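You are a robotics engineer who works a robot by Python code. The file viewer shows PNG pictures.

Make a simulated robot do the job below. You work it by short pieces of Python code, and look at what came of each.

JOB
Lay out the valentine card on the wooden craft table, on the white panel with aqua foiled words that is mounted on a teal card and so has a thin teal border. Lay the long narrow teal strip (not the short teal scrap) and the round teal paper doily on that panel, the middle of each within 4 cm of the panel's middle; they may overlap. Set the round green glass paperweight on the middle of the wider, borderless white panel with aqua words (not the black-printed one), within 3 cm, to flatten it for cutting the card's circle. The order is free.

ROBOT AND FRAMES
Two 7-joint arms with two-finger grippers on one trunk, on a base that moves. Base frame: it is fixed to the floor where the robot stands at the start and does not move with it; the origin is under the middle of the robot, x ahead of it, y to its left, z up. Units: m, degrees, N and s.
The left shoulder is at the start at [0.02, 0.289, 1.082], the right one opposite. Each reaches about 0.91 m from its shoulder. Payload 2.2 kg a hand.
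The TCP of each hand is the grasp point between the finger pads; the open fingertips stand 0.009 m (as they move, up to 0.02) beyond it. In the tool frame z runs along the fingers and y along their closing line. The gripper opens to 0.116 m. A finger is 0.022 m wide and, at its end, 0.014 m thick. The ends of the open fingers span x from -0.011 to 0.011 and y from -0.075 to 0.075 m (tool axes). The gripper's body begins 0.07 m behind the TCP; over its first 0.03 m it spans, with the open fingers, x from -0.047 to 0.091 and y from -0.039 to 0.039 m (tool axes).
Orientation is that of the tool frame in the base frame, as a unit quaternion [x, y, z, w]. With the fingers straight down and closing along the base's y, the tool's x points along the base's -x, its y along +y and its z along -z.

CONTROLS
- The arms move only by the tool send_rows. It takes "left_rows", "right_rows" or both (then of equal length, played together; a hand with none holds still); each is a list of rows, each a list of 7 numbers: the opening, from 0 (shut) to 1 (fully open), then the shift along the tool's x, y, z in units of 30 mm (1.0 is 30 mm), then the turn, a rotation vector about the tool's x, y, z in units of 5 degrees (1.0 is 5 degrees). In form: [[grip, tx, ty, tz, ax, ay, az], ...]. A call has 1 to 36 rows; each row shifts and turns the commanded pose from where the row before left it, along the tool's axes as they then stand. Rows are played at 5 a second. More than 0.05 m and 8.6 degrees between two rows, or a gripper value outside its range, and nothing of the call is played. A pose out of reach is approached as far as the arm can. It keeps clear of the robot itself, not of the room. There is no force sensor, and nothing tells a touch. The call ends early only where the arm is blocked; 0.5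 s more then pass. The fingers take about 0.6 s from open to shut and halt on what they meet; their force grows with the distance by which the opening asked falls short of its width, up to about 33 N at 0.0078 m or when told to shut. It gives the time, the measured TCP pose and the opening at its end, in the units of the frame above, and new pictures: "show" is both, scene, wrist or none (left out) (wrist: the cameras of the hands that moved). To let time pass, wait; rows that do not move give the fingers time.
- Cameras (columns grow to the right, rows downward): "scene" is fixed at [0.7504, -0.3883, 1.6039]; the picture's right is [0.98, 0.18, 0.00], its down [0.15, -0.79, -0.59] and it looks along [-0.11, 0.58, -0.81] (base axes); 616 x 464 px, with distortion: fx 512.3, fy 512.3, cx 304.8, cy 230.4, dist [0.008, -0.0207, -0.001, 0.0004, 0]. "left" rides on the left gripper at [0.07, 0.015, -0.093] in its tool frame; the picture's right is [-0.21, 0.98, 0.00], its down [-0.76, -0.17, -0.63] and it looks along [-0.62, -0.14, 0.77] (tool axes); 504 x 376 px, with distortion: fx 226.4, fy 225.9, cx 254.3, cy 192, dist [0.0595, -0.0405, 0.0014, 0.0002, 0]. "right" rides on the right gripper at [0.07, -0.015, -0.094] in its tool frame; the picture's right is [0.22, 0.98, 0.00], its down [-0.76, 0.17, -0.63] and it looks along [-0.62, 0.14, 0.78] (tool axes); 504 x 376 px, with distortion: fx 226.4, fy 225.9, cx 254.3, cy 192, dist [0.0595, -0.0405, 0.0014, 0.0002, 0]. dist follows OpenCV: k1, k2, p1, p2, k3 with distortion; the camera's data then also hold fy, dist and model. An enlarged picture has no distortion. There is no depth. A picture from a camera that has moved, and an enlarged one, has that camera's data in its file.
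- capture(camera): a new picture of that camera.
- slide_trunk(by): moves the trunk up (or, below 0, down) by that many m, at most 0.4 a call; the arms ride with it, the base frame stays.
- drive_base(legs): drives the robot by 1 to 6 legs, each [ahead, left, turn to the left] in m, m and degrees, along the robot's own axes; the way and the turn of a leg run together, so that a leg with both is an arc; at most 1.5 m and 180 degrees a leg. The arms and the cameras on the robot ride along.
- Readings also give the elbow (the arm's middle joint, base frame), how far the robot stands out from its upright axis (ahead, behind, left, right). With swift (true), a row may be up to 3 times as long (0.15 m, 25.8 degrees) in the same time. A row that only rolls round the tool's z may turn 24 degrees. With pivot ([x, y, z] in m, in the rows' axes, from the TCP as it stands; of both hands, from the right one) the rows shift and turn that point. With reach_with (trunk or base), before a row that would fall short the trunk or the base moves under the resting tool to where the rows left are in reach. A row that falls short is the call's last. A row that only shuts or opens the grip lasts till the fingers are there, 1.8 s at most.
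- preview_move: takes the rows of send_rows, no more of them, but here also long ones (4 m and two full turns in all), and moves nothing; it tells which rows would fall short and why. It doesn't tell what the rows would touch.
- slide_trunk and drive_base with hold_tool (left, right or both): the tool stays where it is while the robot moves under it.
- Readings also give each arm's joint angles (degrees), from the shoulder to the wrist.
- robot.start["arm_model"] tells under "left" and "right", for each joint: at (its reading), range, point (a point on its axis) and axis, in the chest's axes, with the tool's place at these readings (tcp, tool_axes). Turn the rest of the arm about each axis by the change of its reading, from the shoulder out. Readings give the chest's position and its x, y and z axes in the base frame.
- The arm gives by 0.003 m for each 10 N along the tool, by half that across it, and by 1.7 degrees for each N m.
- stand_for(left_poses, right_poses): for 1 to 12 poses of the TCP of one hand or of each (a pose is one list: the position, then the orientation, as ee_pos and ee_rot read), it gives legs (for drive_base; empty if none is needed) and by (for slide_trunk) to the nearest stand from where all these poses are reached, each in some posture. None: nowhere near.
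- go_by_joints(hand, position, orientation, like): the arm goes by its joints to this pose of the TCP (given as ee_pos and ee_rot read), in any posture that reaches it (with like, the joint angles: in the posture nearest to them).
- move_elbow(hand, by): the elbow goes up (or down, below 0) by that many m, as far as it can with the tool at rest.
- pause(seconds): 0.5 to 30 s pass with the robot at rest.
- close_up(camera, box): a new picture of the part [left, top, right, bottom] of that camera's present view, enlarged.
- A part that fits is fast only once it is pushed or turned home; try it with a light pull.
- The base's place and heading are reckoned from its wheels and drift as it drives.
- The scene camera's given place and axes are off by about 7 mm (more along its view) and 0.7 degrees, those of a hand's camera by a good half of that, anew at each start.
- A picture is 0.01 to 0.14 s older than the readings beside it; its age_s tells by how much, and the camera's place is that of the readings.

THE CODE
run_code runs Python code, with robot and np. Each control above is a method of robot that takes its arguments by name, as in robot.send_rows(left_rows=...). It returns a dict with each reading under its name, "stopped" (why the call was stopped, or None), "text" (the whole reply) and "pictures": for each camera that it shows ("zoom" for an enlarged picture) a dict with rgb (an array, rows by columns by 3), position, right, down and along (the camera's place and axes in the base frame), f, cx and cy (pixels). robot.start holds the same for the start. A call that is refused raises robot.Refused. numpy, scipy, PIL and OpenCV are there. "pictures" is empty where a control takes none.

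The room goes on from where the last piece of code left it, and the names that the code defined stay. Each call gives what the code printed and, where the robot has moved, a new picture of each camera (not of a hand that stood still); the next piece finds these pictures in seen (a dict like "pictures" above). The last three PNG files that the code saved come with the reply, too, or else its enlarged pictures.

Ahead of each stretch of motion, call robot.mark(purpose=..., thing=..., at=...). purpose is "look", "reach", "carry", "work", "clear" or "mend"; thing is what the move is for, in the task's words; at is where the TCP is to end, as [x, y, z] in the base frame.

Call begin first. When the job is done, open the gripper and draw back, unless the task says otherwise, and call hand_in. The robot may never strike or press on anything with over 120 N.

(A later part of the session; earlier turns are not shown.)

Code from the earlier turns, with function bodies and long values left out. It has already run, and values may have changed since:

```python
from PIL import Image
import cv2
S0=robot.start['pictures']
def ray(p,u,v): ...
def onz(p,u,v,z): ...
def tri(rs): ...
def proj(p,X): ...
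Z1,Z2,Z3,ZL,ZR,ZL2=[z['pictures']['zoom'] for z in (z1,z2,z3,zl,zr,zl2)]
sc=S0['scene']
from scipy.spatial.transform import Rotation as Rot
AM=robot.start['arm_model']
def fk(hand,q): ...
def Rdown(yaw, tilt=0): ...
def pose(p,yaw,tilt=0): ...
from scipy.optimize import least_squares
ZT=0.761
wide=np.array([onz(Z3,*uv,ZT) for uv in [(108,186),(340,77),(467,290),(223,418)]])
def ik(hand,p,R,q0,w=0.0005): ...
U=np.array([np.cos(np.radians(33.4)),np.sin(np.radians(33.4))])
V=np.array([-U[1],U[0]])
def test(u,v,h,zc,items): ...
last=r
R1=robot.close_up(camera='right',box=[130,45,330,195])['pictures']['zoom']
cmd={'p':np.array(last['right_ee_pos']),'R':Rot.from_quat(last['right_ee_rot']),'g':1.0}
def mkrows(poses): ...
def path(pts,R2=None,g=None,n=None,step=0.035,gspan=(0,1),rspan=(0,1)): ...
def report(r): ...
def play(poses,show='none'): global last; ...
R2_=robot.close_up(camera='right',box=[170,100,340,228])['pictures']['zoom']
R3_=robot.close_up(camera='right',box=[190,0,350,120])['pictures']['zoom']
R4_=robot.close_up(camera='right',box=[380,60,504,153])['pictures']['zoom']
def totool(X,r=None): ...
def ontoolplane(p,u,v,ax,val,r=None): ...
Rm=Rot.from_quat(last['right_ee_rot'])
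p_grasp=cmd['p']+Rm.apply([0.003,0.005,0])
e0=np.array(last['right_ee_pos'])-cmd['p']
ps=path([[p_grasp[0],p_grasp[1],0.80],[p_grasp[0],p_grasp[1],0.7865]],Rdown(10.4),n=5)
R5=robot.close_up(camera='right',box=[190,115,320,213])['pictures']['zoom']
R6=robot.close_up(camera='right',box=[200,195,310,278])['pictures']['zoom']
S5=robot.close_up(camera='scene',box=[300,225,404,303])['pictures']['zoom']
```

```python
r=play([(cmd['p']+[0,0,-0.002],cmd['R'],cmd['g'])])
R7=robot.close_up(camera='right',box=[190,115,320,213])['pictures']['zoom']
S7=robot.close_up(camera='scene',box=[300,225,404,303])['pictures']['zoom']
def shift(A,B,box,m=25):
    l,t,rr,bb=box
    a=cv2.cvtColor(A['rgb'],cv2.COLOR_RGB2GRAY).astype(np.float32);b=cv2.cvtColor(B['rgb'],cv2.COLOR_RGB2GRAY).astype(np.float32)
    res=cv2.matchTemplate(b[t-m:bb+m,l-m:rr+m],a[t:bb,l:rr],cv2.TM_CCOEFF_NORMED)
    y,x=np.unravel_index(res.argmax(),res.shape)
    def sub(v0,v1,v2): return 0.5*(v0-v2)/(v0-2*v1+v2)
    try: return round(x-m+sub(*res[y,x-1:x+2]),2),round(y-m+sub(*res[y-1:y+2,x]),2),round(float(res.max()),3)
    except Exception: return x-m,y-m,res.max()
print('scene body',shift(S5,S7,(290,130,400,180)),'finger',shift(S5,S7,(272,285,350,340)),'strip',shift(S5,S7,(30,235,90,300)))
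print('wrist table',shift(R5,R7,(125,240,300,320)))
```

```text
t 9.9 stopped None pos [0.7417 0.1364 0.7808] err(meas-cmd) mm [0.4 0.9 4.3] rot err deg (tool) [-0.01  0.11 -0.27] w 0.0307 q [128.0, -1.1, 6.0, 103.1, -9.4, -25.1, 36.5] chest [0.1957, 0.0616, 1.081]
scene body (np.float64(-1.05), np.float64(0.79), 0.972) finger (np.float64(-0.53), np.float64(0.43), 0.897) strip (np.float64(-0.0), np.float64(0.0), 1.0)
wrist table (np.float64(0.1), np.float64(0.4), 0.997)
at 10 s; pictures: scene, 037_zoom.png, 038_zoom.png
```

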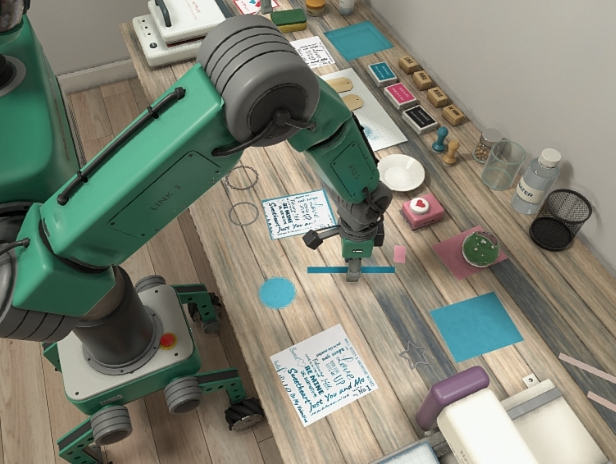

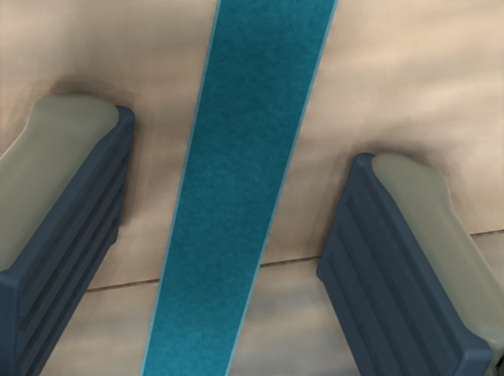

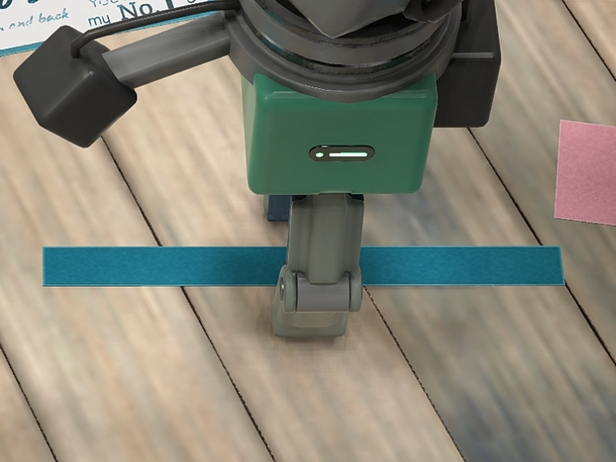

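```python
r=play([(cmd['p'],cmd['R'],g) for g in (0.20,0.14,0.085,0.085)])
R8=robot.close_up(camera='right',box=[190,115,320,213])['pictures']['zoom']
S8=robot.close_up(camera='scene',box=[300,225,404,303])['pictures']['zoom']
```

```text
t 11.2 stopped None pos [0.74   0.1366 0.7789] err(meas-cmd) mm [-1.3  1.1  2.4] rot err deg (tool) [ 0.   -0.   -0.27] w 0.0068 q [128.0, -1.2, 5.9, 103.3, -9.4, -24.8, 36.6] chest [0.1956, 0.0617, 1.0809]
at 11 s; pictures: scene, right, 041_zoom.png, 042_zoom.png
```

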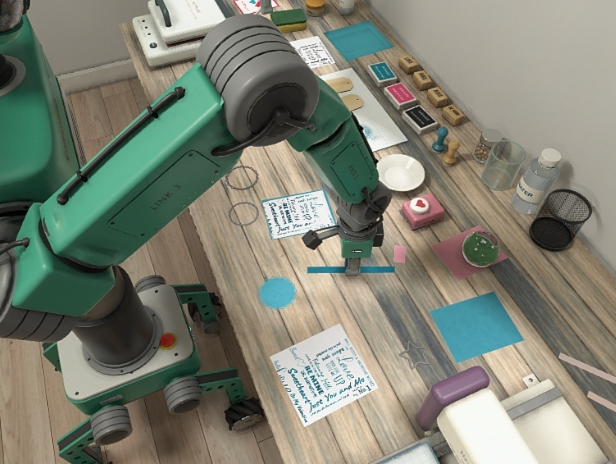

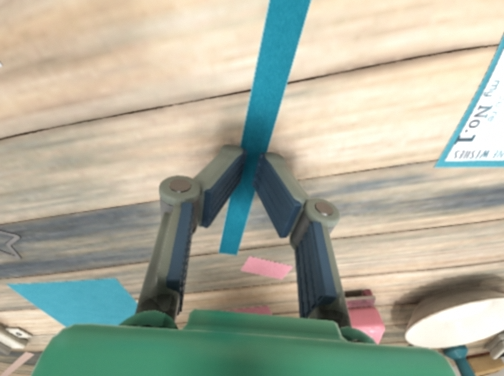

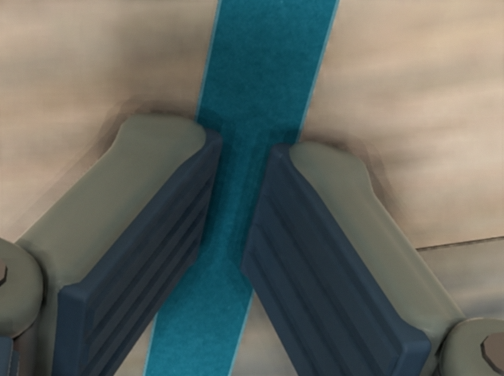

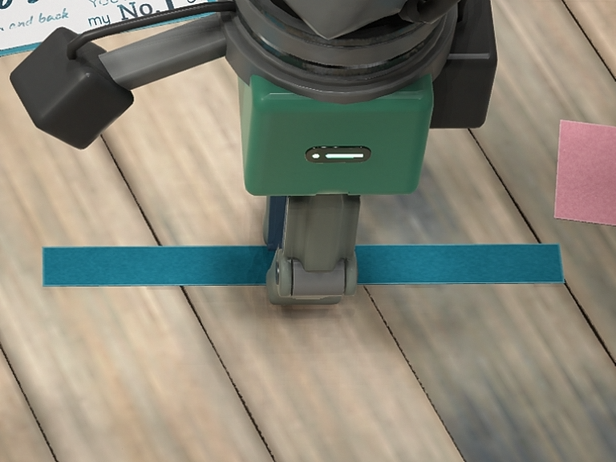

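```python
R9=robot.close_up(camera='right',box=[210,130,294,193])['pictures']['zoom']
R10=robot.close_up(camera='right',box=[195,215,279,278])['pictures']['zoom']
R11=robot.close_up(camera='right',box=[420,110,504,173])['pictures']['zoom']
print(last['text'])
```

```text
time: 11.2
left_ee_pos: [0.4506, 0.6388, 1.0126]
left_ee_rot: [-0.293, 0.956, -0.001, 0.0]
left_width: 0.1143
left_joint angles: [149.0, 5.2, -1.8, 90.8, -4.0, -58.0, -2.0]
left_elbow: [0.2062, 0.4573, 1.375]
right_ee_pos: [0.74, 0.1366, 0.7789]
right_ee_rot: [-0.093, 0.996, 0.0, 0.0]
right_width: 0.0068
right_joint angles: [128.0, -1.2, 5.9, 103.3, -9.4, -24.8, 36.6]
right_elbow: [0.6176, 0.0122, 1.2804]
right joints allow a turn about the tool's z of: [120.0, -250.0]
trunk travel left (down, up): [-0.225, 0.265]
robot x, y, heading: [0.1943, 0.0561, 34.0]
stands out: [0.586, 0.297, 0.411, 0.346]
chest position: [0.1956, 0.0617, 1.0809]
chest axes: [[0.8283, 0.5603, -0.0038], [-0.5603, 0.8283, -0.0009], [0.0027, 0.0029, 1.0]]
at 11 s; pictures: 044_zoom.png, 045_zoom.png, 046_zoom.png
```

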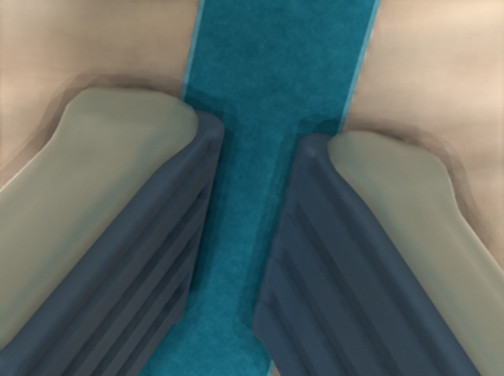

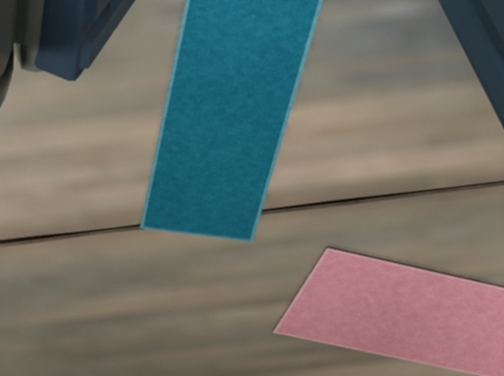

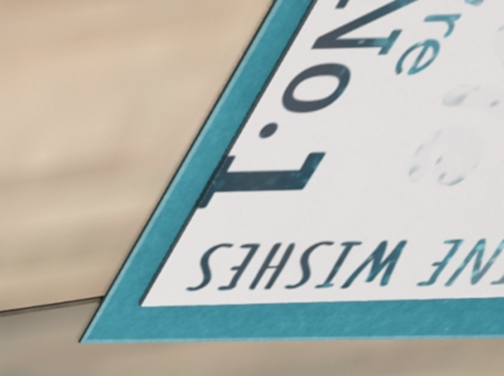

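```python
robot.mark(purpose='carry',thing='long narrow teal strip',at=[0.626,0.232,0.782])
r=play(path([cmd['p']+[0,0,0.009]],n=2))
R12=robot.close_up(camera='right',box=[210,130,294,193])['pictures']['zoom']
S12=robot.close_up(camera='scene',box=[300,225,404,303])['pictures']['zoom']
```

```text
t 12.1 stopped None pos [0.7412 0.1359 0.7868] err(meas-cmd) mm [-0.1  0.4  1.3] rot err deg (tool) [ 0.1   0.12 -0.27] w 0.0069 q [129.0, -1.1, 6.0, 103.8, -9.3, -25.4, 36.5] chest [0.196, 0.062, 1.0801]
at 12 s; pictures: scene, right, 048_zoom.png, 049_zoom.png
```

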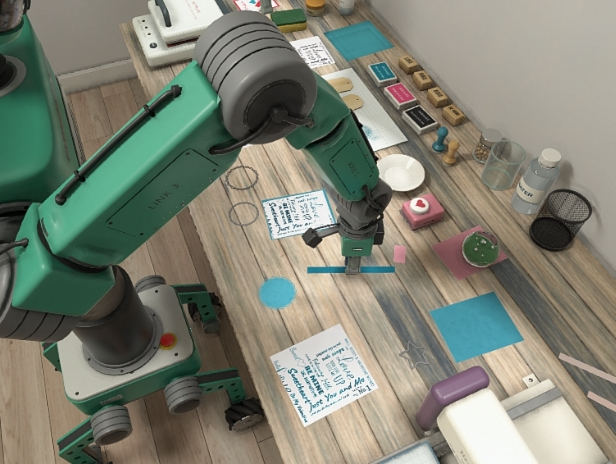

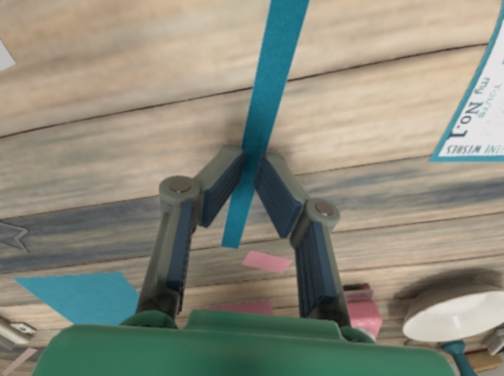

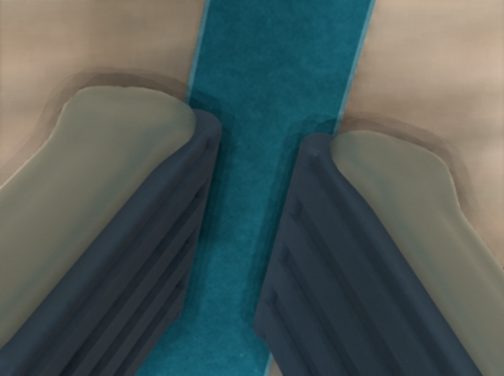

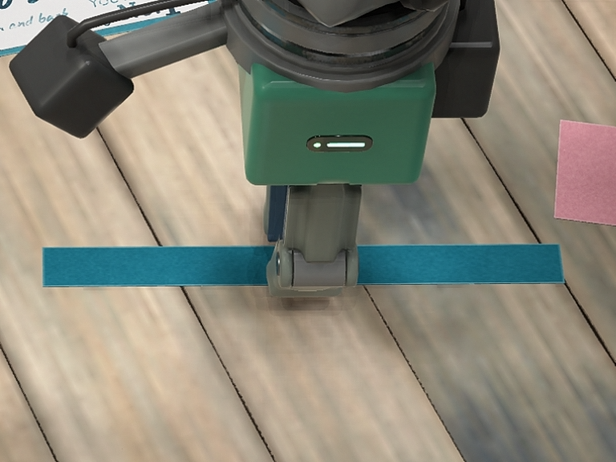

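```python
from scipy.ndimage import map_coordinates, gaussian_filter1d
def tealness(p):
    im=p['rgb'].astype(float); return (im[...,2]-im[...,0])/(im.sum(2)+30)
def edges_rows(p,rows):
    T=tealness(p);out=[]
    for v in rows:
        t=T[v-1:v+2].mean(0); m=t>0.12
        idx=np.where(m)[0]
        seg=np.split(idx,np.where(np.diff(idx)>1)[0]+1); s=max(seg,key=len)
        im=p['rgb'].astype(float)[v-1:v+2].mean(0)[:,0]
        def e(i,dr):
            o=np.median(im[i+dr*8:i+dr*14:dr]); g=np.abs(np.gradient(gaussian_filter1d(im,0.7)))
            j=np.arange(i-3,i+8) if dr>0 else np.arange(i-7,i+4)
            k=j[np.argmax(g[j])]; w=g[k-2:k+3]; return (np.arange(k-2,k+3)*w).sum()/w.sum()
        out.append((e(s[0],-1),e(s[-1],1),v))
    return out
def width(p,rows,z):
    E=edges_rows(p,rows); L=np.array([onz(p,a,v,z) for a,b,v in E]);Rr=np.array([onz(p,b,v,z) for a,b,v in E])
    d=np.array([np.cos(np.radians(10.5)),np.sin(np.radians(10.5)),0]); n=np.array([-d[1],d[0],0])
    c1=np.polyfit(L@d,L@n,1);c2=np.polyfit(Rr@d,Rr@n,1); m=(L@d).mean()
    return round(1000*(np.polyval(c2,m)-np.polyval(c1,m)),2),round(10.5+np.degrees((c1[0]+c2[0])/2),2)
for z in (0.758,0.760,0.762,0.764):
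    print(z,'R1',width(R1,range(110,260,8),z),'R3',width(R3_,range(10,360,10),z),'R7',width(R7,range(5,100,4),z),'R9',width(R9,range(5,80,4),z),'R12',width(R12,range(5,70,4),z))
o=np.array([0.741,0.136,0.88]);print('px/mm vertical',proj(S8,o+[0,0,0.001])-proj(S8,o))
print(shift(S7,S8,(290,130,400,180)),shift(S8,S12,(290,130,400,180)))
print('strip move S7->S8',shift(S7,S8,(30,235,90,300)),shift(S7,S8,(520,235,575,300),m=10))
Image.fromarray(cv2.resize(R12['rgb'][90:230,150:390],None,fx=4,fy=4,interpolation=cv2.INTER_CUBIC)).point(lambda x:min(255,int(255*(x/200)**0.7))).save('tip.png')
```

```text
0.758 R1 (np.float64(14.66), np.float64(10.18)) R3 (np.float64(15.28), np.float64(10.17)) R7 (np.float64(15.67), np.float64(10.06)) R9 (np.float64(15.33), np.float64(10.27)) R12 (np.float64(15.53), np.float64(12.34))
0.76 R1 (np.float64(14.58), np.float64(10.18)) R3 (np.float64(15.1), np.float64(10.17)) R7 (np.float64(15.4), np.float64(10.06)) R9 (np.float64(15.07), np.float64(10.27)) R12 (np.float64(15.28), np.float64(12.34))
0.762 R1 (np.float64(14.5), np.float64(10.18)) R3 (np.float64(14.91), np.float64(10.17)) R7 (np.float64(15.13), np.float64(10.06)) R9 (np.float64(14.8), np.float64(10.27)) R12 (np.float64(15.02), np.float64(12.34))
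0.764 R1 (np.float64(14.42), np.float64(10.18)) R3 (np.float64(14.72), np.float64(10.17)) R7 (np.float64(14.86), np.float64(10.06)) R9 (np.float64(14.53), np.float64(10.27)) R12 (np.float64(14.77), np.float64(12.34))
px/mm vertical [ 0.2719 -1.9845]
(np.float64(-3.55), np.float64(1.14), 0.954) (np.float64(1.45), np.float64(-10.95), 0.968)
strip move S7->S8 (np.float64(-0.22), np.float64(0.03), 0.997) (np.float64(-1.11), np.float64(-1.99), 0.984)
at 12 s; pictures: tip.png
```

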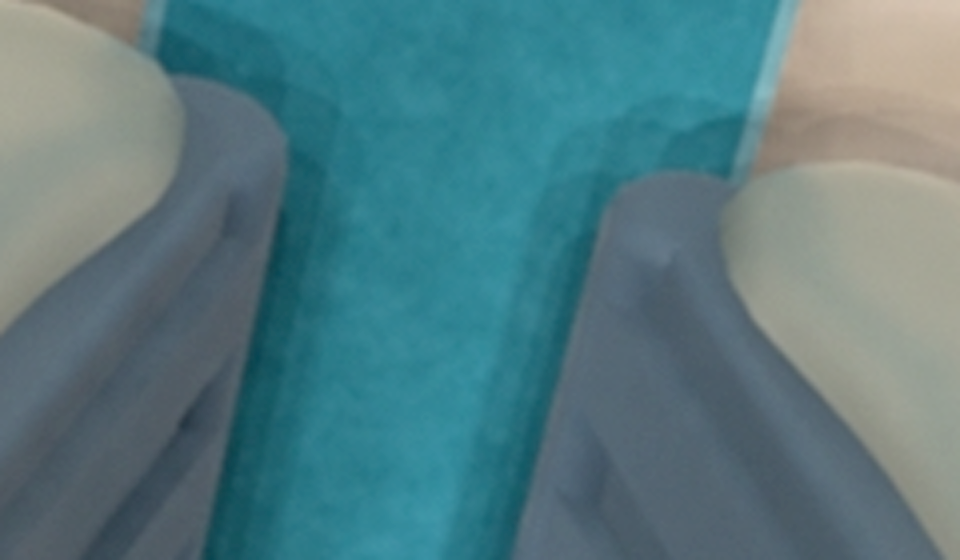

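```python
robot.mark(purpose='mend',thing='long narrow teal strip',at=[0.741,0.138,0.78])
p0=cmd['p']+cmd['R'].apply([0,0.002,0]); 
def at(z,p=None):
    p=p0 if p is None else p
    return np.array([p[0],p[1],z])
R_=cmd['R']
r=play([(at(0.7855),R_,0.22),(at(0.7845),R_,0.22),(at(0.780),R_,0.22),(at(0.7755),R_,0.22)])
Ra=robot.close_up(camera='right',box=[210,130,294,193])['pictures']['zoom']
Sa=robot.close_up(camera='scene',box=[300,225,404,303])['pictures']['zoom']
r=play([(cmd['p'],R_,g) for g in (0.19,0.16,0.16)])
Rb=robot.close_up(camera='right',box=[210,130,294,193])['pictures']['zoom']
Sb=robot.close_up(camera='scene',box=[300,225,404,303])['pictures']['zoom']
for A,B in ((S12,Sa),(Sa,Sb)):
    print('body',shift(A,B,(290,130,400,180)),'strip ends',shift(A,B,(30,235,90,300)),shift(A,B,(520,235,575,300),m=10))
Image.fromarray(Ra['rgb']).save('Ra.png');Image.fromarray(Rb['rgb']).save('Rb.png');Image.fromarray(Sb['rgb']).save('Sb.png')
```

```text
t 13.1 stopped None pos [0.7397 0.1377 0.7806] err(meas-cmd) mm [-1.2  0.2  5.1] rot err deg (tool) [ 0.24 -0.09 -0.27] w 0.0242 q [127.9, -1.5, 6.0, 103.0, -9.2, -25.1, 36.6] chest [0.1937, 0.0616, 1.08]
t 18.9 stopped None pos [0.7399 0.1386 0.7801] err(meas-cmd) mm [-1.   1.1  4.6] rot err deg (tool) [ 0.24 -0.09 -0.38] w 0.016 q [127.9, -1.5, 6.0, 103.0, -9.2, -24.9, 36.6] chest [0.1939, 0.0619, 1.0799]
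body (np.float64(-0.9), np.float64(3.7), 0.945) strip ends (np.float64(-0.01), np.float64(0.0), 1.0) (np.float64(-0.01), np.float64(0.0), 0.999)
body (np.float64(-1.01), np.float64(0.16), 0.971) strip ends (np.float64(-0.0), np.float64(0.0), 1.0) (np.float64(-0.01), np.float64(0.0), 0.999)
at 19 s; pictures: scene, right, Ra.png, Rb.png, Sb.png
```

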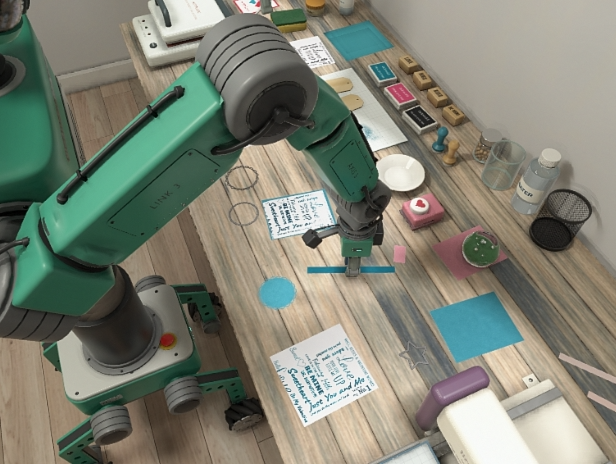

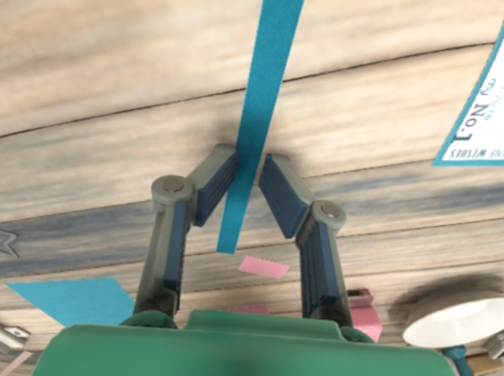

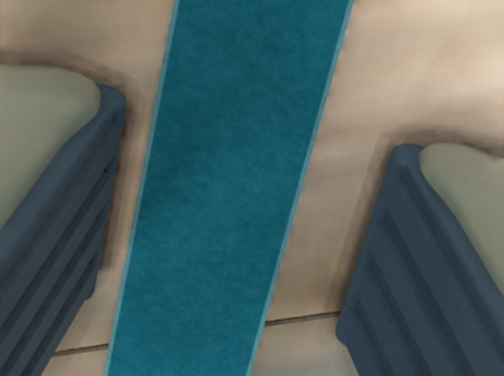

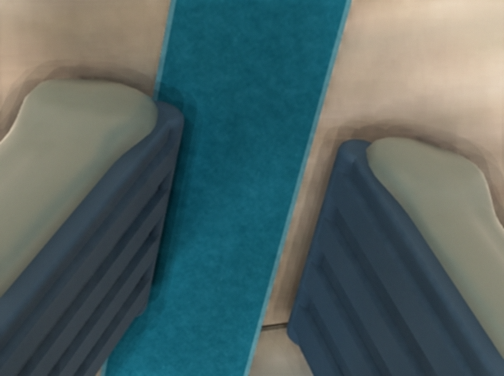

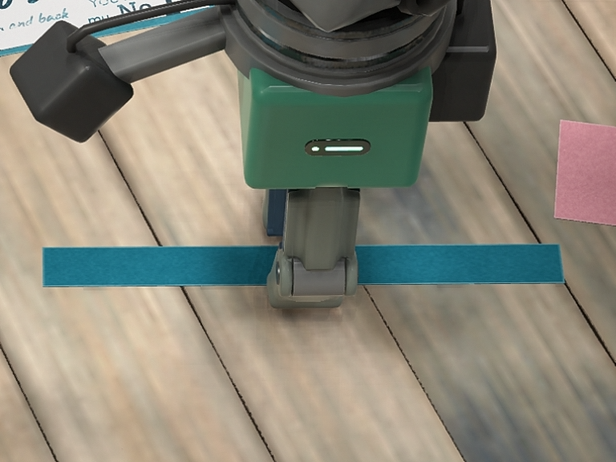

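```python
r=play([(cmd['p'],R_,g) for g in (0.13,0.10,0.10)])
Rc=robot.close_up(camera='right',box=[210,130,294,193])['pictures']['zoom']
Sc=robot.close_up(camera='scene',box=[300,225,404,303])['pictures']['zoom']
for A,B in ((Sb,Sc),):
    print('body',shift(A,B,(290,130,400,180)),'strip ends',shift(A,B,(30,235,90,300)),shift(A,B,(520,235,575,300),m=15))
```

```text
t 24.9 stopped None pos [0.7397 0.1386 0.7797] err(meas-cmd) mm [-1.2  1.1  4.2] rot err deg (tool) [ 0.12 -0.1  -0.38] w 0.0098 q [127.9, -1.6, 6.0, 103.1, -9.2, -24.8, 36.7] chest [0.1939, 0.0618, 1.0799]
body (np.float64(-0.88), np.float64(0.87), 0.975) strip ends (np.float64(-0.58), np.float64(-5.96), 0.992) (np.float64(-3.52), np.float64(-6.16), 0.949)
at 25 s; pictures: scene, right, 059_zoom.png, 060_zoom.png
```

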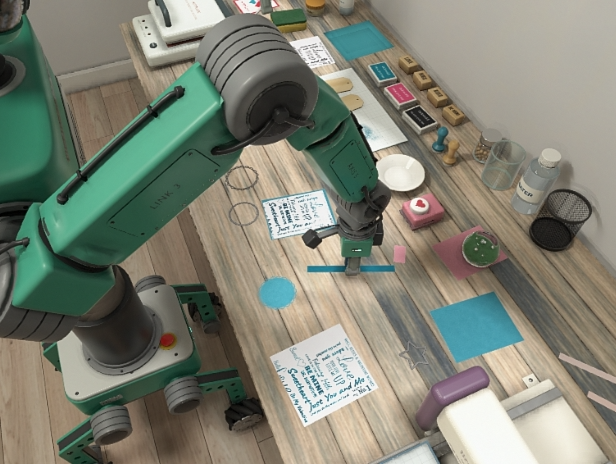

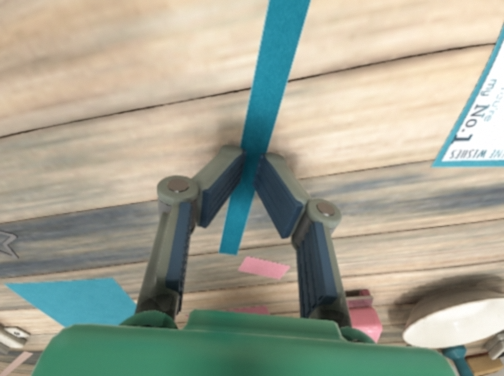

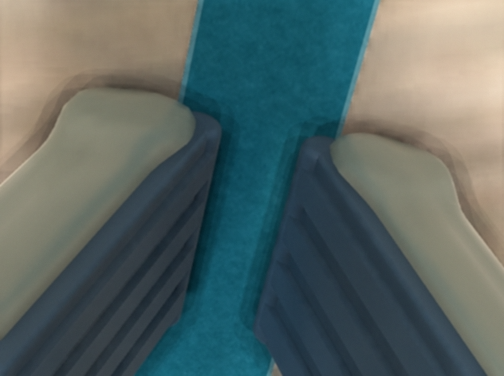

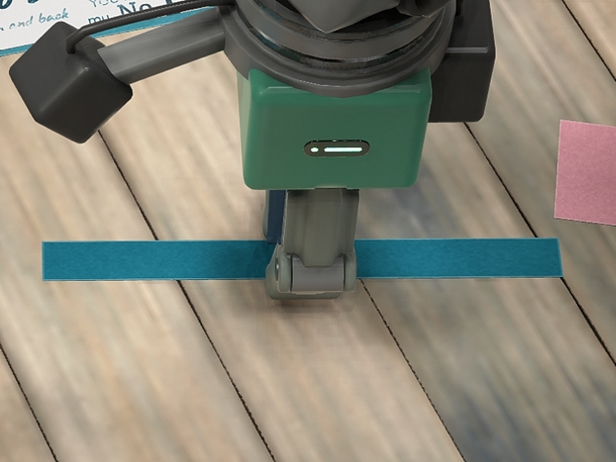

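```python
r=play([(cmd['p'],R_,g) for g in (0.06,0.06)])
Rd=robot.close_up(camera='right',box=[210,130,294,193])['pictures']['zoom']
Sd=robot.close_up(camera='scene',box=[300,225,404,303])['pictures']['zoom']
for A,B in ((Sc,Sd),):
    print('body',shift(A,B,(290,130,400,180)),'strip ends',shift(A,B,(30,230,90,295)),shift(A,B,(520,230,575,295),m=15))
def fing(A,B): return shift(A,B,(120,150,200,220),m=70)[:2],shift(A,B,(305,160,400,230),m=70)[:2]
print('R12->Rd',fing(R12,Rd),'R12->Rc',fing(R12,Rc),'R12->R9',fing(R12,R9),'R12->Rb',fing(R12,Rb))
```

```text
t 25.9 stopped None pos [0.7397 0.1384 0.78  ] err(meas-cmd) mm [-1.2  0.9  4.5] rot err deg (tool) [ 0.13 -0.22 -0.38] w 0.0048 q [127.9, -1.5, 6.0, 103.2, -9.2, -24.7, 36.6] chest [0.1938, 0.0619, 1.0799]
body (np.float64(-0.53), np.float64(0.13), 0.977) strip ends (np.float64(0.09), np.float64(0.1), 0.994) (np.float64(0.01), np.float64(-0.2), 0.986)
R12->Rd ((np.float64(11.6), np.float64(3.61)), (np.float64(-11.04), np.float64(0.09))) R12->Rc ((np.float64(-3.62), np.float64(3.35)), (np.float64(4.12), np.float64(5.81))) R12->R9 ((np.float64(1.81), np.float64(0.77)), (np.float64(0.11), np.float64(2.81))) R12->Rb ((np.float64(-35.6), np.float64(-10.54)), (np.float64(35.85), np.float64(5.27)))
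at 26 s; pictures: scene, right, 063_zoom.png, 064_zoom.png
```

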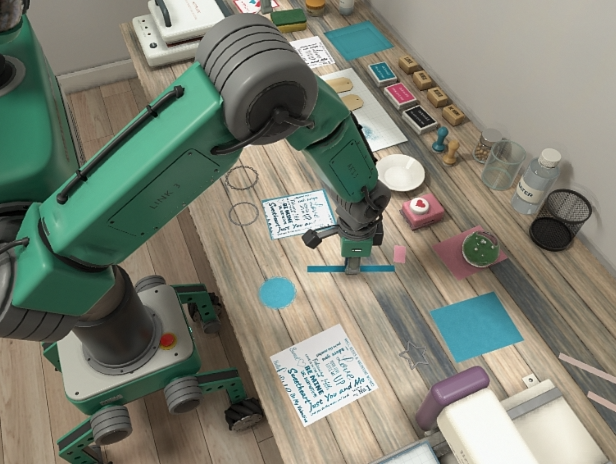

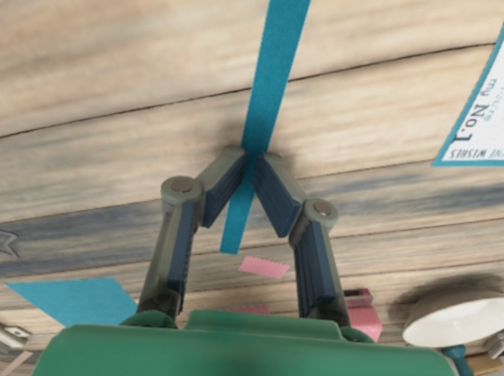

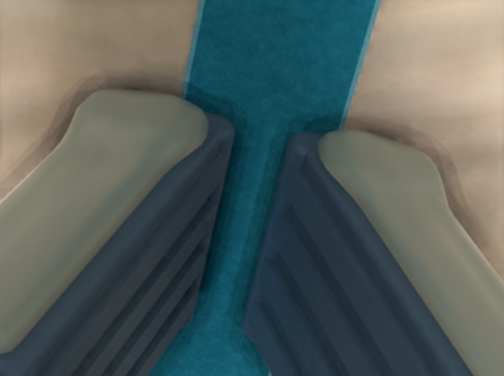

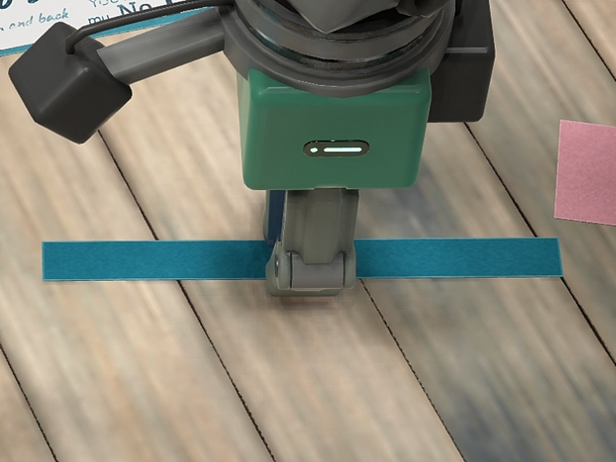

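```python
robot.mark(purpose='carry',thing='long narrow teal strip',at=[0.626,0.232,0.782])
r=play([(at(z),R_,0.06) for z in (0.7775,0.7795,0.783,0.787)])
Re=robot.close_up(camera='right',box=[210,130,294,193])['pictures']['zoom']
Se=robot.close_up(camera='scene',box=[300,225,404,303])['pictures']['zoom']
for A,B in ((Sd,Se),):
    print('body',shift(A,B,(290,130,400,180)),'strip ends',shift(A,B,(30,230,90,295)),shift(A,B,(520,230,575,295),m=15))
print(fing(R12,Re))
```

```text
t 27.1 stopped None pos [0.7415 0.1373 0.7868] err(meas-cmd) mm [ 0.6 -0.2 -0.2] rot err deg (tool) [ 0.24 -0.09 -0.38] w 0.0045 q [129.1, -1.4, 6.1, 103.4, -9.1, -25.7, 36.5] chest [0.1966, 0.0627, 1.0799]
body (np.float64(6.78), np.float64(-15.75), 0.945) strip ends (np.float64(1.19), np.float64(0.07), 0.991) (np.float64(0.13), np.float64(0.1), 0.982)
((np.float64(12.59), np.float64(5.56)), (np.float64(-14.97), np.float64(-2.03)))
at 27 s; pictures: scene, right, 067_zoom.png, 068_zoom.png
```

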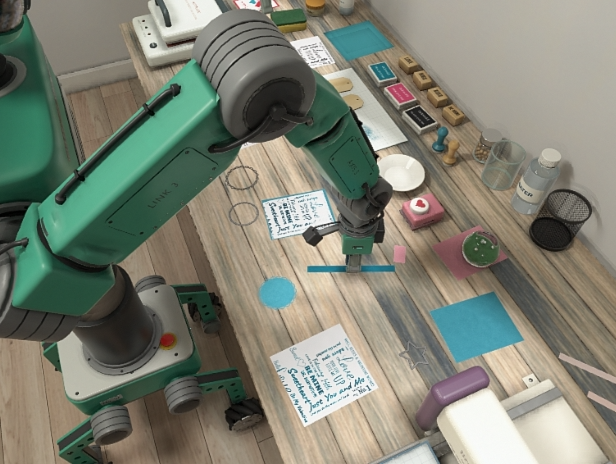

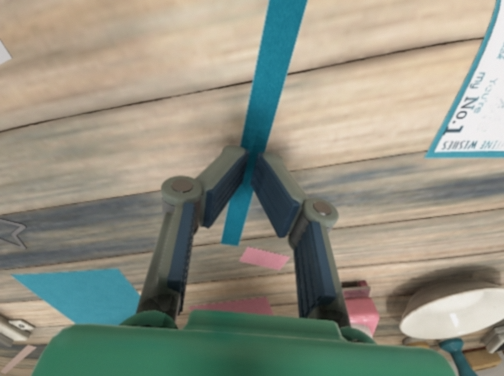

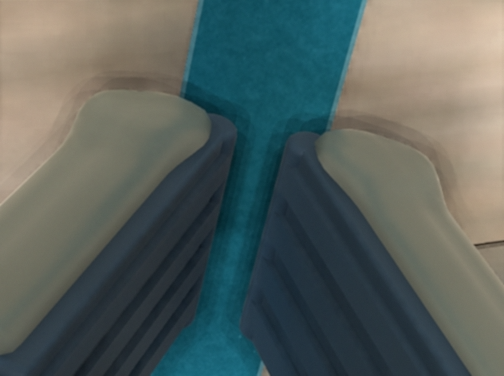

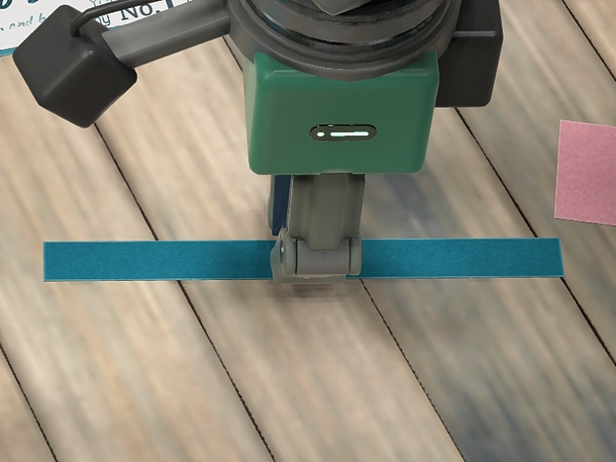

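```python
E1=robot.close_up(camera='scene',box=[170,215,300,345])['pictures']['zoom']
sc_now=robot.capture(camera='scene')['pictures']['scene']
Image.fromarray(E1['rgb']).save('E1.png')
Image.fromarray(cv2.resize(S0['right']['rgb'][110:230,180:420],None,fx=4,fy=4,interpolation=cv2.INTER_CUBIC)).save('E2.png')
E3=robot.close_up(camera='scene',box=[0,130,260,400])['pictures']['zoom']
Image.fromarray(E3['rgb']).save('E3.png')
```

```text
at 27 s; pictures: E1.png, E2.png, E3.png
```

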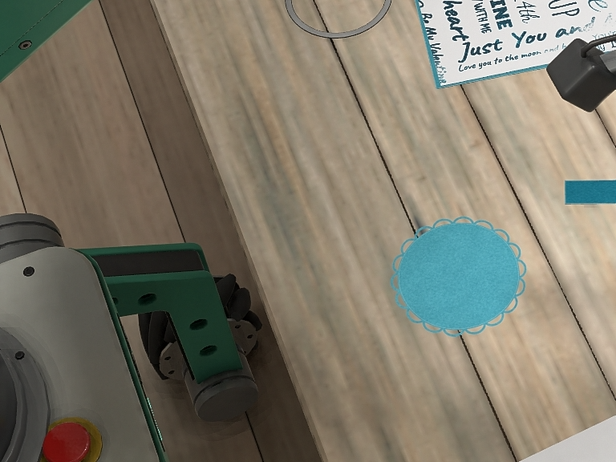

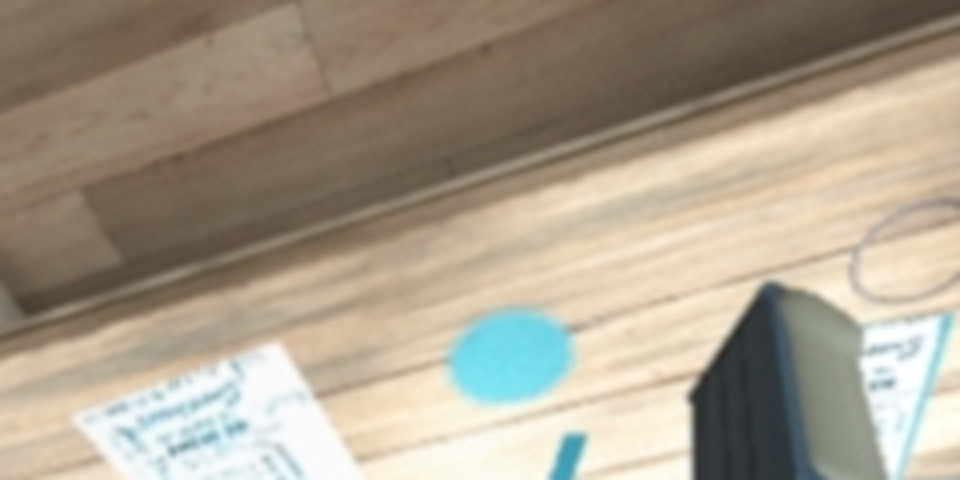

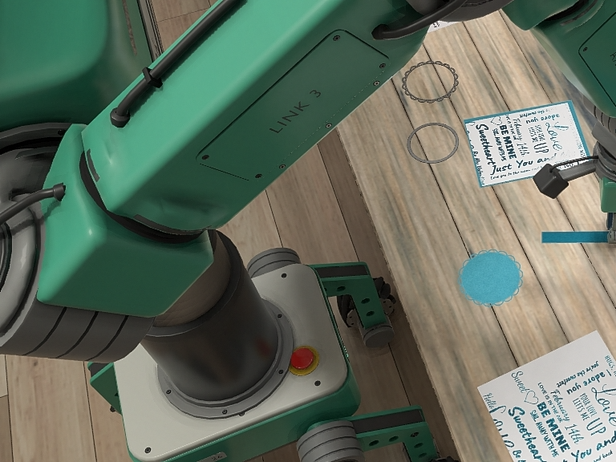

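```python
G=E1['rgb'].astype(float).sum(2)
for v in (20,120,240,360,450):
    u0=int(157+v*172/462); print(v,u0-16,np.round(G[v-3:v+4,u0-16:u0+10:2].mean(0)).astype(int))
ep=np.array([onz(E1,u,v,ZT) for u,v in [(157,0),(329,462)]]); print(ep,ep[:,:2]@U,ep[:,:2]@V)
def W(u,v,z): return np.r_[u*U+v*V,z]
def UV(p): return np.array([p[:2]@U,p[:2]@V])
print('robot',UV(np.array([0.1943,0.0561])),'tcp',UV(cmd['p']))
def Rside(head,pitch=0,up=1):
    # fingers point along heading (deg, base), pitched down; tool y up (up=1)
    h=np.radians(head);p=np.radians(pitch)
    z=np.array([np.cos(h)*np.cos(p),np.sin(h)*np.cos(p),-np.sin(p)])
    y=up*np.array([np.cos(h)*np.sin(p),np.sin(h)*np.sin(p),np.cos(p)])
    return Rot.from_matrix(np.c_[np.cross(y,z),y,z])
rng=np.random.default_rng(0)
def sols(hand,p,R,stand,n=14):
    u,v,h,zc=stand; Rb=Rot.from_euler('z',h,degrees=True)
    pl=Rb.inv().apply(np.array(p)-W(u,v,zc))-np.array([0.004,0,0]); Rl=(Rb.inv()*R).as_matrix()
    rg=np.array(AM[hand]['range']);out=[]
    for i in range(n):
        q0=np.array(last[hand+'_joint angles']) if i==0 else rng.uniform(rg[:,0],rg[:,1])*0.7
        q,e,pts=ik(hand,pl,Rl,q0)
        if e<0.001: out.append((round(float(np.min(np.minimum(q-rg[:,0],rg[:,1]-q)))),np.round(q).astype(int).tolist(),np.round(pts[3],2).tolist(),i))
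    return pl,out
here=(0.193,-0.060,34,1.08)
for nm,p,R in [('strip end',W(0.475,-0.17,0.78),Rdown(10)),('doily end',W(0.475,-0.30,0.78),Rdown(33))]:
    print(nm,sols('right',p,R,here,1))
for st in (here,(0.03,-0.03,34,1.08)):
  for nm,p,R in [('pinch strip',W(0.41,-0.15,0.761),Rside(33.4+55)),('pinch doily',W(0.425,-0.30,0.761),Rside(33.4+40)),('lay',W(0.62,-0.16,0.79),Rside(33.4+40,40))]:
    pl,o=sols('right',p,R,st); print(st,nm,pl)
    for x in o[:1]+sorted(o[1:],reverse=True)[:3]: print('    ',x)
```

```text
20 148 [257 252 246 246 221 292 309 409 417 394 380 396 412]
120 185 [235 236 227 224 201 229 268 330 406 389 368 375 408]
240 230 [213 207 203 204 204 262 285 316 384 380 376 376 381]
360 275 [130 123 125 127 155 249 268 265 289 292 287 285 290]
450 308 [152 154 151 149 151 224 269 271 327 368 363 353 345]
[[ 0.4004  0.21    0.761 ]
 [ 0.5732 -0.0502  0.761 ]] [0.4499 0.4509] [-0.0451 -0.3575]
robot [ 0.1931 -0.0601] tcp [ 0.6942 -0.2931]
strip end (array([ 0.2768, -0.1129, -0.3   ]), [(2, [140, -21, 27, 135, -53, -3, 110], [0.25, -0.15, 0.24], 0)])
doily end (array([ 0.2755, -0.2429, -0.3   ]), [])
(0.193, -0.06, 34, 1.08) pinch strip [ 0.212  -0.0923 -0.319 ]
     (10, [65, 34, 28, 134, -81, 79, 25], [0.29, -0.48, -0.15], 0)
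     (10, [60, 41, 35, 134, -83, 72, 23], [0.25, -0.51, -0.16], 7)
     (10, [58, 43, 37, 134, 96, -69, -157], [0.24, -0.52, -0.17], 8)
     (10, [51, 49, 47, 134, 93, -60, -158], [0.2, -0.55, -0.18], 10)
(0.193, -0.06, 34, 1.08) pinch doily [ 0.2255 -0.2424 -0.319 ]
     (10, [144, 109, -40, 134, -118, 41, 50], [-0.05, -0.63, -0.12], 0)
     (10, [136, 113, -30, 134, -124, 36, 55], [-0.07, -0.62, -0.13], 12)
     (10, [44, 74, 50, 134, 77, -63, -141], [0.09, -0.63, -0.1], 9)
     (10, [25, 76, 71, 134, 74, -58, -139], [0.06, -0.64, -0.11], 13)
(0.193, -0.06, 34, 1.08) lay [ 0.4219 -0.1045 -0.29  ]
     (10, [117, 14, 25, 134, -9, 50, 49], [0.35, -0.36, 0.14], 0)
     (10, [116, 16, 26, 134, -8, 50, 46], [0.35, -0.38, 0.13], 2)
     (10, [110, 25, 33, 134, -3, 49, 32], [0.34, -0.43, 0.1], 4)
     (10, [109, 26, 35, 134, -1, 49, 29], [0.34, -0.44, 0.09], 7)
(0.03, -0.03, 34, 1.08) pinch strip [ 0.3747 -0.124  -0.319 ]
     (23, [85, 35, 26, 121, -77, 70, 53], [0.32, -0.49, -0.05], 0)
     (23, [92, 16, 10, 121, 112, -90, -121], [0.37, -0.39, -0.02], 6)
     (23, [90, 23, 16, 121, -71, 83, 56], [0.35, -0.43, -0.03], 11)
     (23, [89, 26, 18, 121, -73, 80, 55], [0.35, -0.44, -0.03], 5)
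(0.03, -0.03, 34, 1.08) pinch doily [ 0.3882 -0.2741 -0.319 ]
     (23, [91, 51, 15, 121, -82, 76, 59], [0.25, -0.57, -0.02], 0)
     (23, [89, 56, 20, 121, -85, 71, 58], [0.23, -0.58, -0.03], 11)
     (23, [57, 72, 63, 121, 84, -48, -121], [0.12, -0.63, -0.09], 5)
     (23, [47, 73, 75, 121, 82, -45, -121], [0.11, -0.63, -0.1], 2)
(0.03, -0.03, 34, 1.08) lay [ 0.5846 -0.1362 -0.29  ]
     (39, [113, 22, 29, 105, -14, 21, 47], [0.34, -0.41, 0.11], 0)
     (39, [111, 23, 31, 105, -10, 21, 41], [0.34, -0.42, 0.1], 4)
     (39, [106, 30, 41, 105, 8, 21, 15], [0.33, -0.46, 0.07], 2)
     (39, [106, 30, 41, 105, 7, 21, 16], [0.34, -0.45, 0.07], 5)
at 27 s; pictures: none, as the robot has not moved
```

```python
for nm,uv,z in [('punch',(423,211),0.79),('punch corner',(445,212),0.80),('bottle base',(523,203),0.761),('cup base',(551,235),0.761),('glass',(497,180),0.761)]:
    print(nm,UV(onz(sc,*uv,z)))
PW=np.array([0.9825,0.2125,0.789]); print('pw',UV(PW))
Rpw=Rdown(33.4,18); zt=Rpw.apply([0,0,1])
pre=PW-0.085*zt
ps=path([cmd['p']+[0.015,0.005,0.04],[0.87,0.175,0.875],pre],Rpw,g=1.0,gspan=(0.15,0.8),rspan=(0.1,1))
chk=mkrows(ps+[(PW,Rpw,1.0)])
pv=robot.preview_move(right_rows=chk)['text'];print(pv,len(ps))
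if pv.startswith('every'):
    robot.mark(purpose='reach',thing='round green glass paperweight',at=list(map(float,PW)))
    r=play(ps)
    Rp=robot.close_up(camera='right',box=[170,70,340,198])['pictures']['zoom']
```

```text
punch [ 0.8805 -0.2391]
punch corner [ 0.9138 -0.2643]
bottle base [ 1.1028 -0.2845]
cup base [ 1.1036 -0.375 ]
glass [ 1.0904 -0.209 ]
pw [ 0.9372 -0.3634]
every row is in reach 10
t 29.8 stopped None pos [0.9615 0.1975 0.8712] err(meas-cmd) mm [ 0.9 -0.5  1.4] rot err deg (tool) [ 0.15  0.26 -0.04] w 0.114 q [119.4, 9.3, 10.8, 64.4, -20.6, -38.7, 9.9] chest [0.1978, 0.0624, 1.0801]
at 30 s; pictures: scene, right, 075_zoom.png
```

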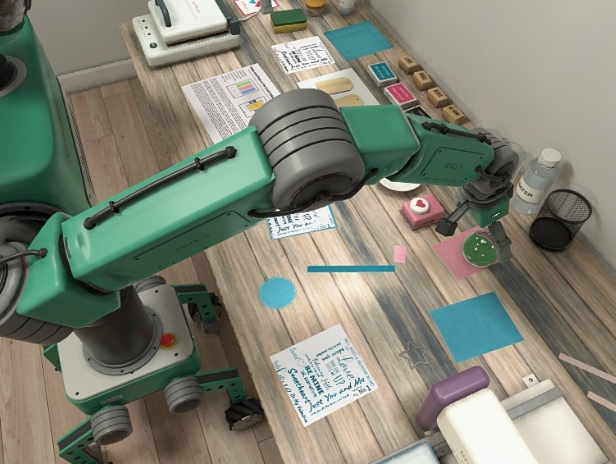

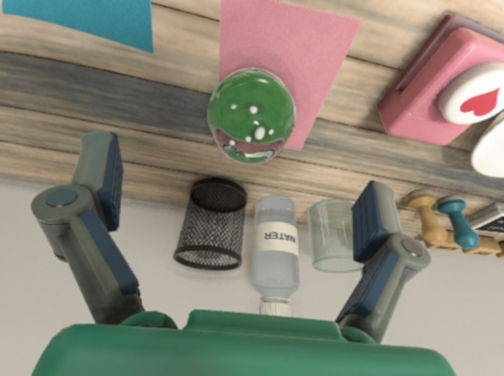

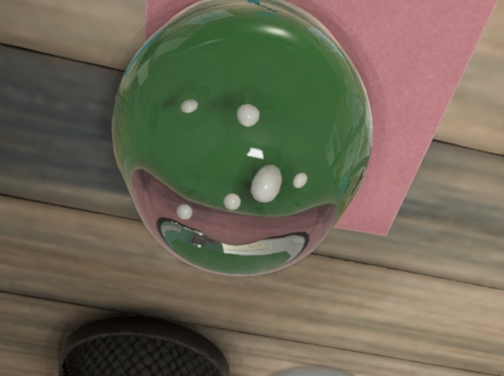

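```python
Rp2=robot.close_up(camera='right',box=[180,58,330,170])['pictures']['zoom']
def mind(p,uv,c,a,b):
    o,d=ray(p,*uv); S=np.array([1/a,1/a,1/b]); o2=(o-c)*S; d2=d*S; d2/=np.linalg.norm(d2)
    return (np.linalg.norm(np.cross(o2,d2))-1)*a
sil={'Rp':(Rp,[(111,125),(372,150),(240,277),(140,215),(335,235),(128,62),(352,62),(175,256),(300,263)]),
 'Z2':(Z2,[(243,250),(340,155),(437,250),(272,183),(407,181),(408,318)]),
 'ZL2':(ZL2,[(158,222),(297,222),(228,296),(178,273),(279,272)])}
def f(x):
    out=[]
    for i,(k,(p,l)) in enumerate(sil.items()):
        c=x[:3]+(0 if i==0 else np.r_[x[5:7],0])
        out+=[mind(p,uv,c,x[3],x[4]) for uv in l]
    return np.r_[out,0.1*x[5:7]]
s=least_squares(f,np.r_[PW,0.035,0.035,0,0]);print(s.x,np.round(s.fun*1000,1))
print(totool(s.x[:3]))
```

```text
[ 0.984   0.2091  0.7877  0.0349  0.0369 -0.0029  0.0056] [ 0.6  0.2  0.5 -1.   0.4  1.  -0.1  0.3  0.6 -0.8 -0.1 -0.8 -0.5 -0.4
 -0.3  0.4  0.2 -0.3 -0.4  0.5 -0.3  0.6]
[ 0.0015 -0.0025  0.0872]
at 30 s; pictures: 077_zoom.png
```

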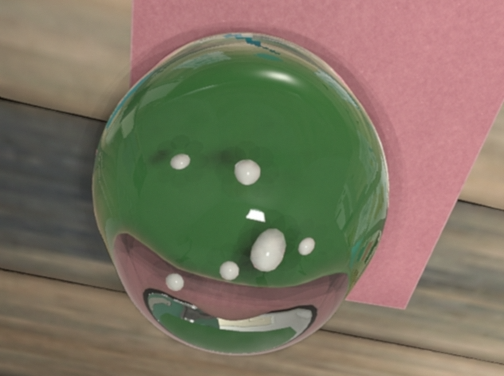

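```python
pg=cmd['p']+cmd['R'].apply([0.001,-0.001,0.0875]); print(pg)
ps=path([pg],g=0.85,n=5,gspan=(0.4,1))
r=play(ps+[(pg,cmd['R'],0.85),(pg,cmd['R'],0.65),(pg,cmd['R'],0.48)])
```

```text
[0.9829 0.2116 0.7863]
t 32.3 stopped None pos [0.9824 0.2119 0.7863] err(meas-cmd) mm [-0.5  0.3 -0. ] rot err deg (tool) [ 0.14 -0.09 -0.04] w 0.0663 q [106.1, 8.1, 11.9, 51.9, -19.7, -37.4, 7.9] chest [0.1979, 0.0624, 1.0801]
at 32 s; pictures: scene, right
```

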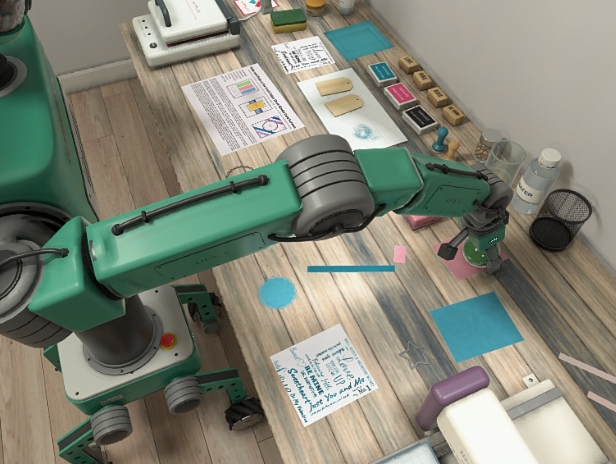

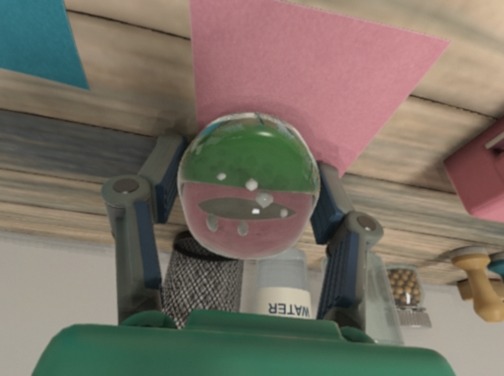

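```python
Wg=seen['right']; zg=cmd['p'][2]; Rg=cmd['R']
WC=wide.mean(0)
robot.mark(purpose='carry',thing='round green glass paperweight',at=[float(WC[0]),float(WC[1]),float(zg)])
r=play(path([cmd['p']+[-0.002,-0.001,0.025],W(0.90,-0.372,0.85)],n=6))
```

```text
t 33.9 stopped None pos [0.9578 0.1835 0.8513] err(meas-cmd) mm [ 1.7 -1.4  1.3] rot err deg (tool) [ 0.03 -0.13 -0.03] w 0.0663 q [119.5, 10.6, 10.7, 68.3, -22.7, -34.9, 11.2] chest [0.1967, 0.0621, 1.0808]
at 34 s; pictures: scene, right
```

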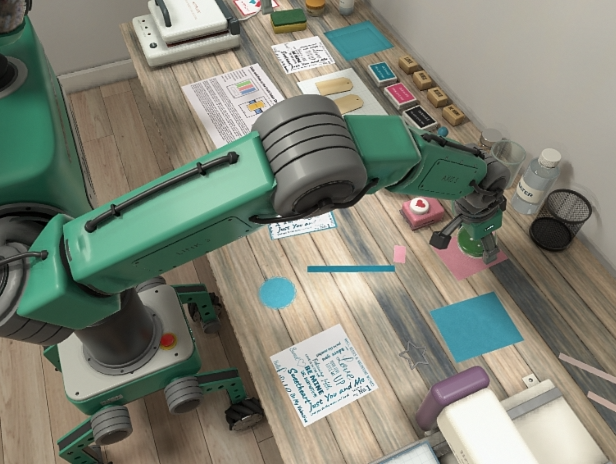

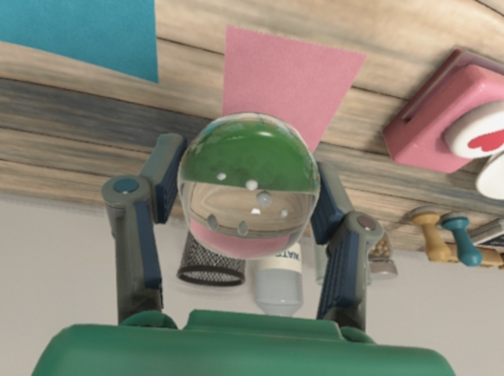

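```python
for z in (0.85,0.9,0.95): print('handle',z,UV(onz(sc,470,368,z)),UV(onz(sc,430,392,z)))
b0=np.array(last['robot x, y, heading'])
r=robot.drive_base(legs=[[-0.145,0.02,0.0]]); last=r
b1=np.array(r['robot x, y, heading']); print(b0,b1,r['stopped'])
dR=Rot.from_euler('z',b1[2]-b0[2],degrees=True)
cmd['p']=dR.apply(cmd['p']-np.r_[b0[:2],0])+np.r_[b1[:2],0]; cmd['R']=dR*cmd['R']
report(r)
hov=np.r_[WC[:2]+[0.001,-0.003],zg+0.025]
ps=path([np.r_[hov[:2]+0.05*U,0.84],hov],n=9)
pv=robot.preview_move(right_rows=mkrows(ps))['text'];print(pv)
if pv.startswith('every'):
    r=play(ps)
    Sw=robot.close_up(camera='scene',box=[240,300,420,440])['pictures']['zoom']
```

```text
handle 0.85 [ 0.7564 -0.5677] [ 0.6812 -0.576 ]
handle 0.9 [ 0.7336 -0.5789] [ 0.6634 -0.5867]
handle 0.95 [ 0.7108 -0.5902] [ 0.6456 -0.5974]
[ 0.1943  0.0561 34.    ] [ 0.0651 -0.0011 34.2   ] None
t 35.8 stopped None pos [0.8296 0.121  0.8507] err(meas-cmd) mm [ 3.1 -9.3  0.7] rot err deg (tool) [0.17 0.01 0.15] w 0.0663 q [119.3, 10.6, 10.7, 68.1, -22.7, -35.1, 11.2] chest [0.0701, -0.0014, 1.0792]
every row is in reach
t 38.7 stopped None pos [ 0.7255 -0.0839  0.8124] err(meas-cmd) mm [ 2.4 -9.4  1.1] rot err deg (tool) [-0.02 -0.16  0.18] w 0.0663 q [137.4, 21.0, -8.4, 111.9, -29.3, -5.7, 7.3] chest [0.0684, -0.0031, 1.0797]
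at 39 s; pictures: scene, right, left, 085_zoom.png
```

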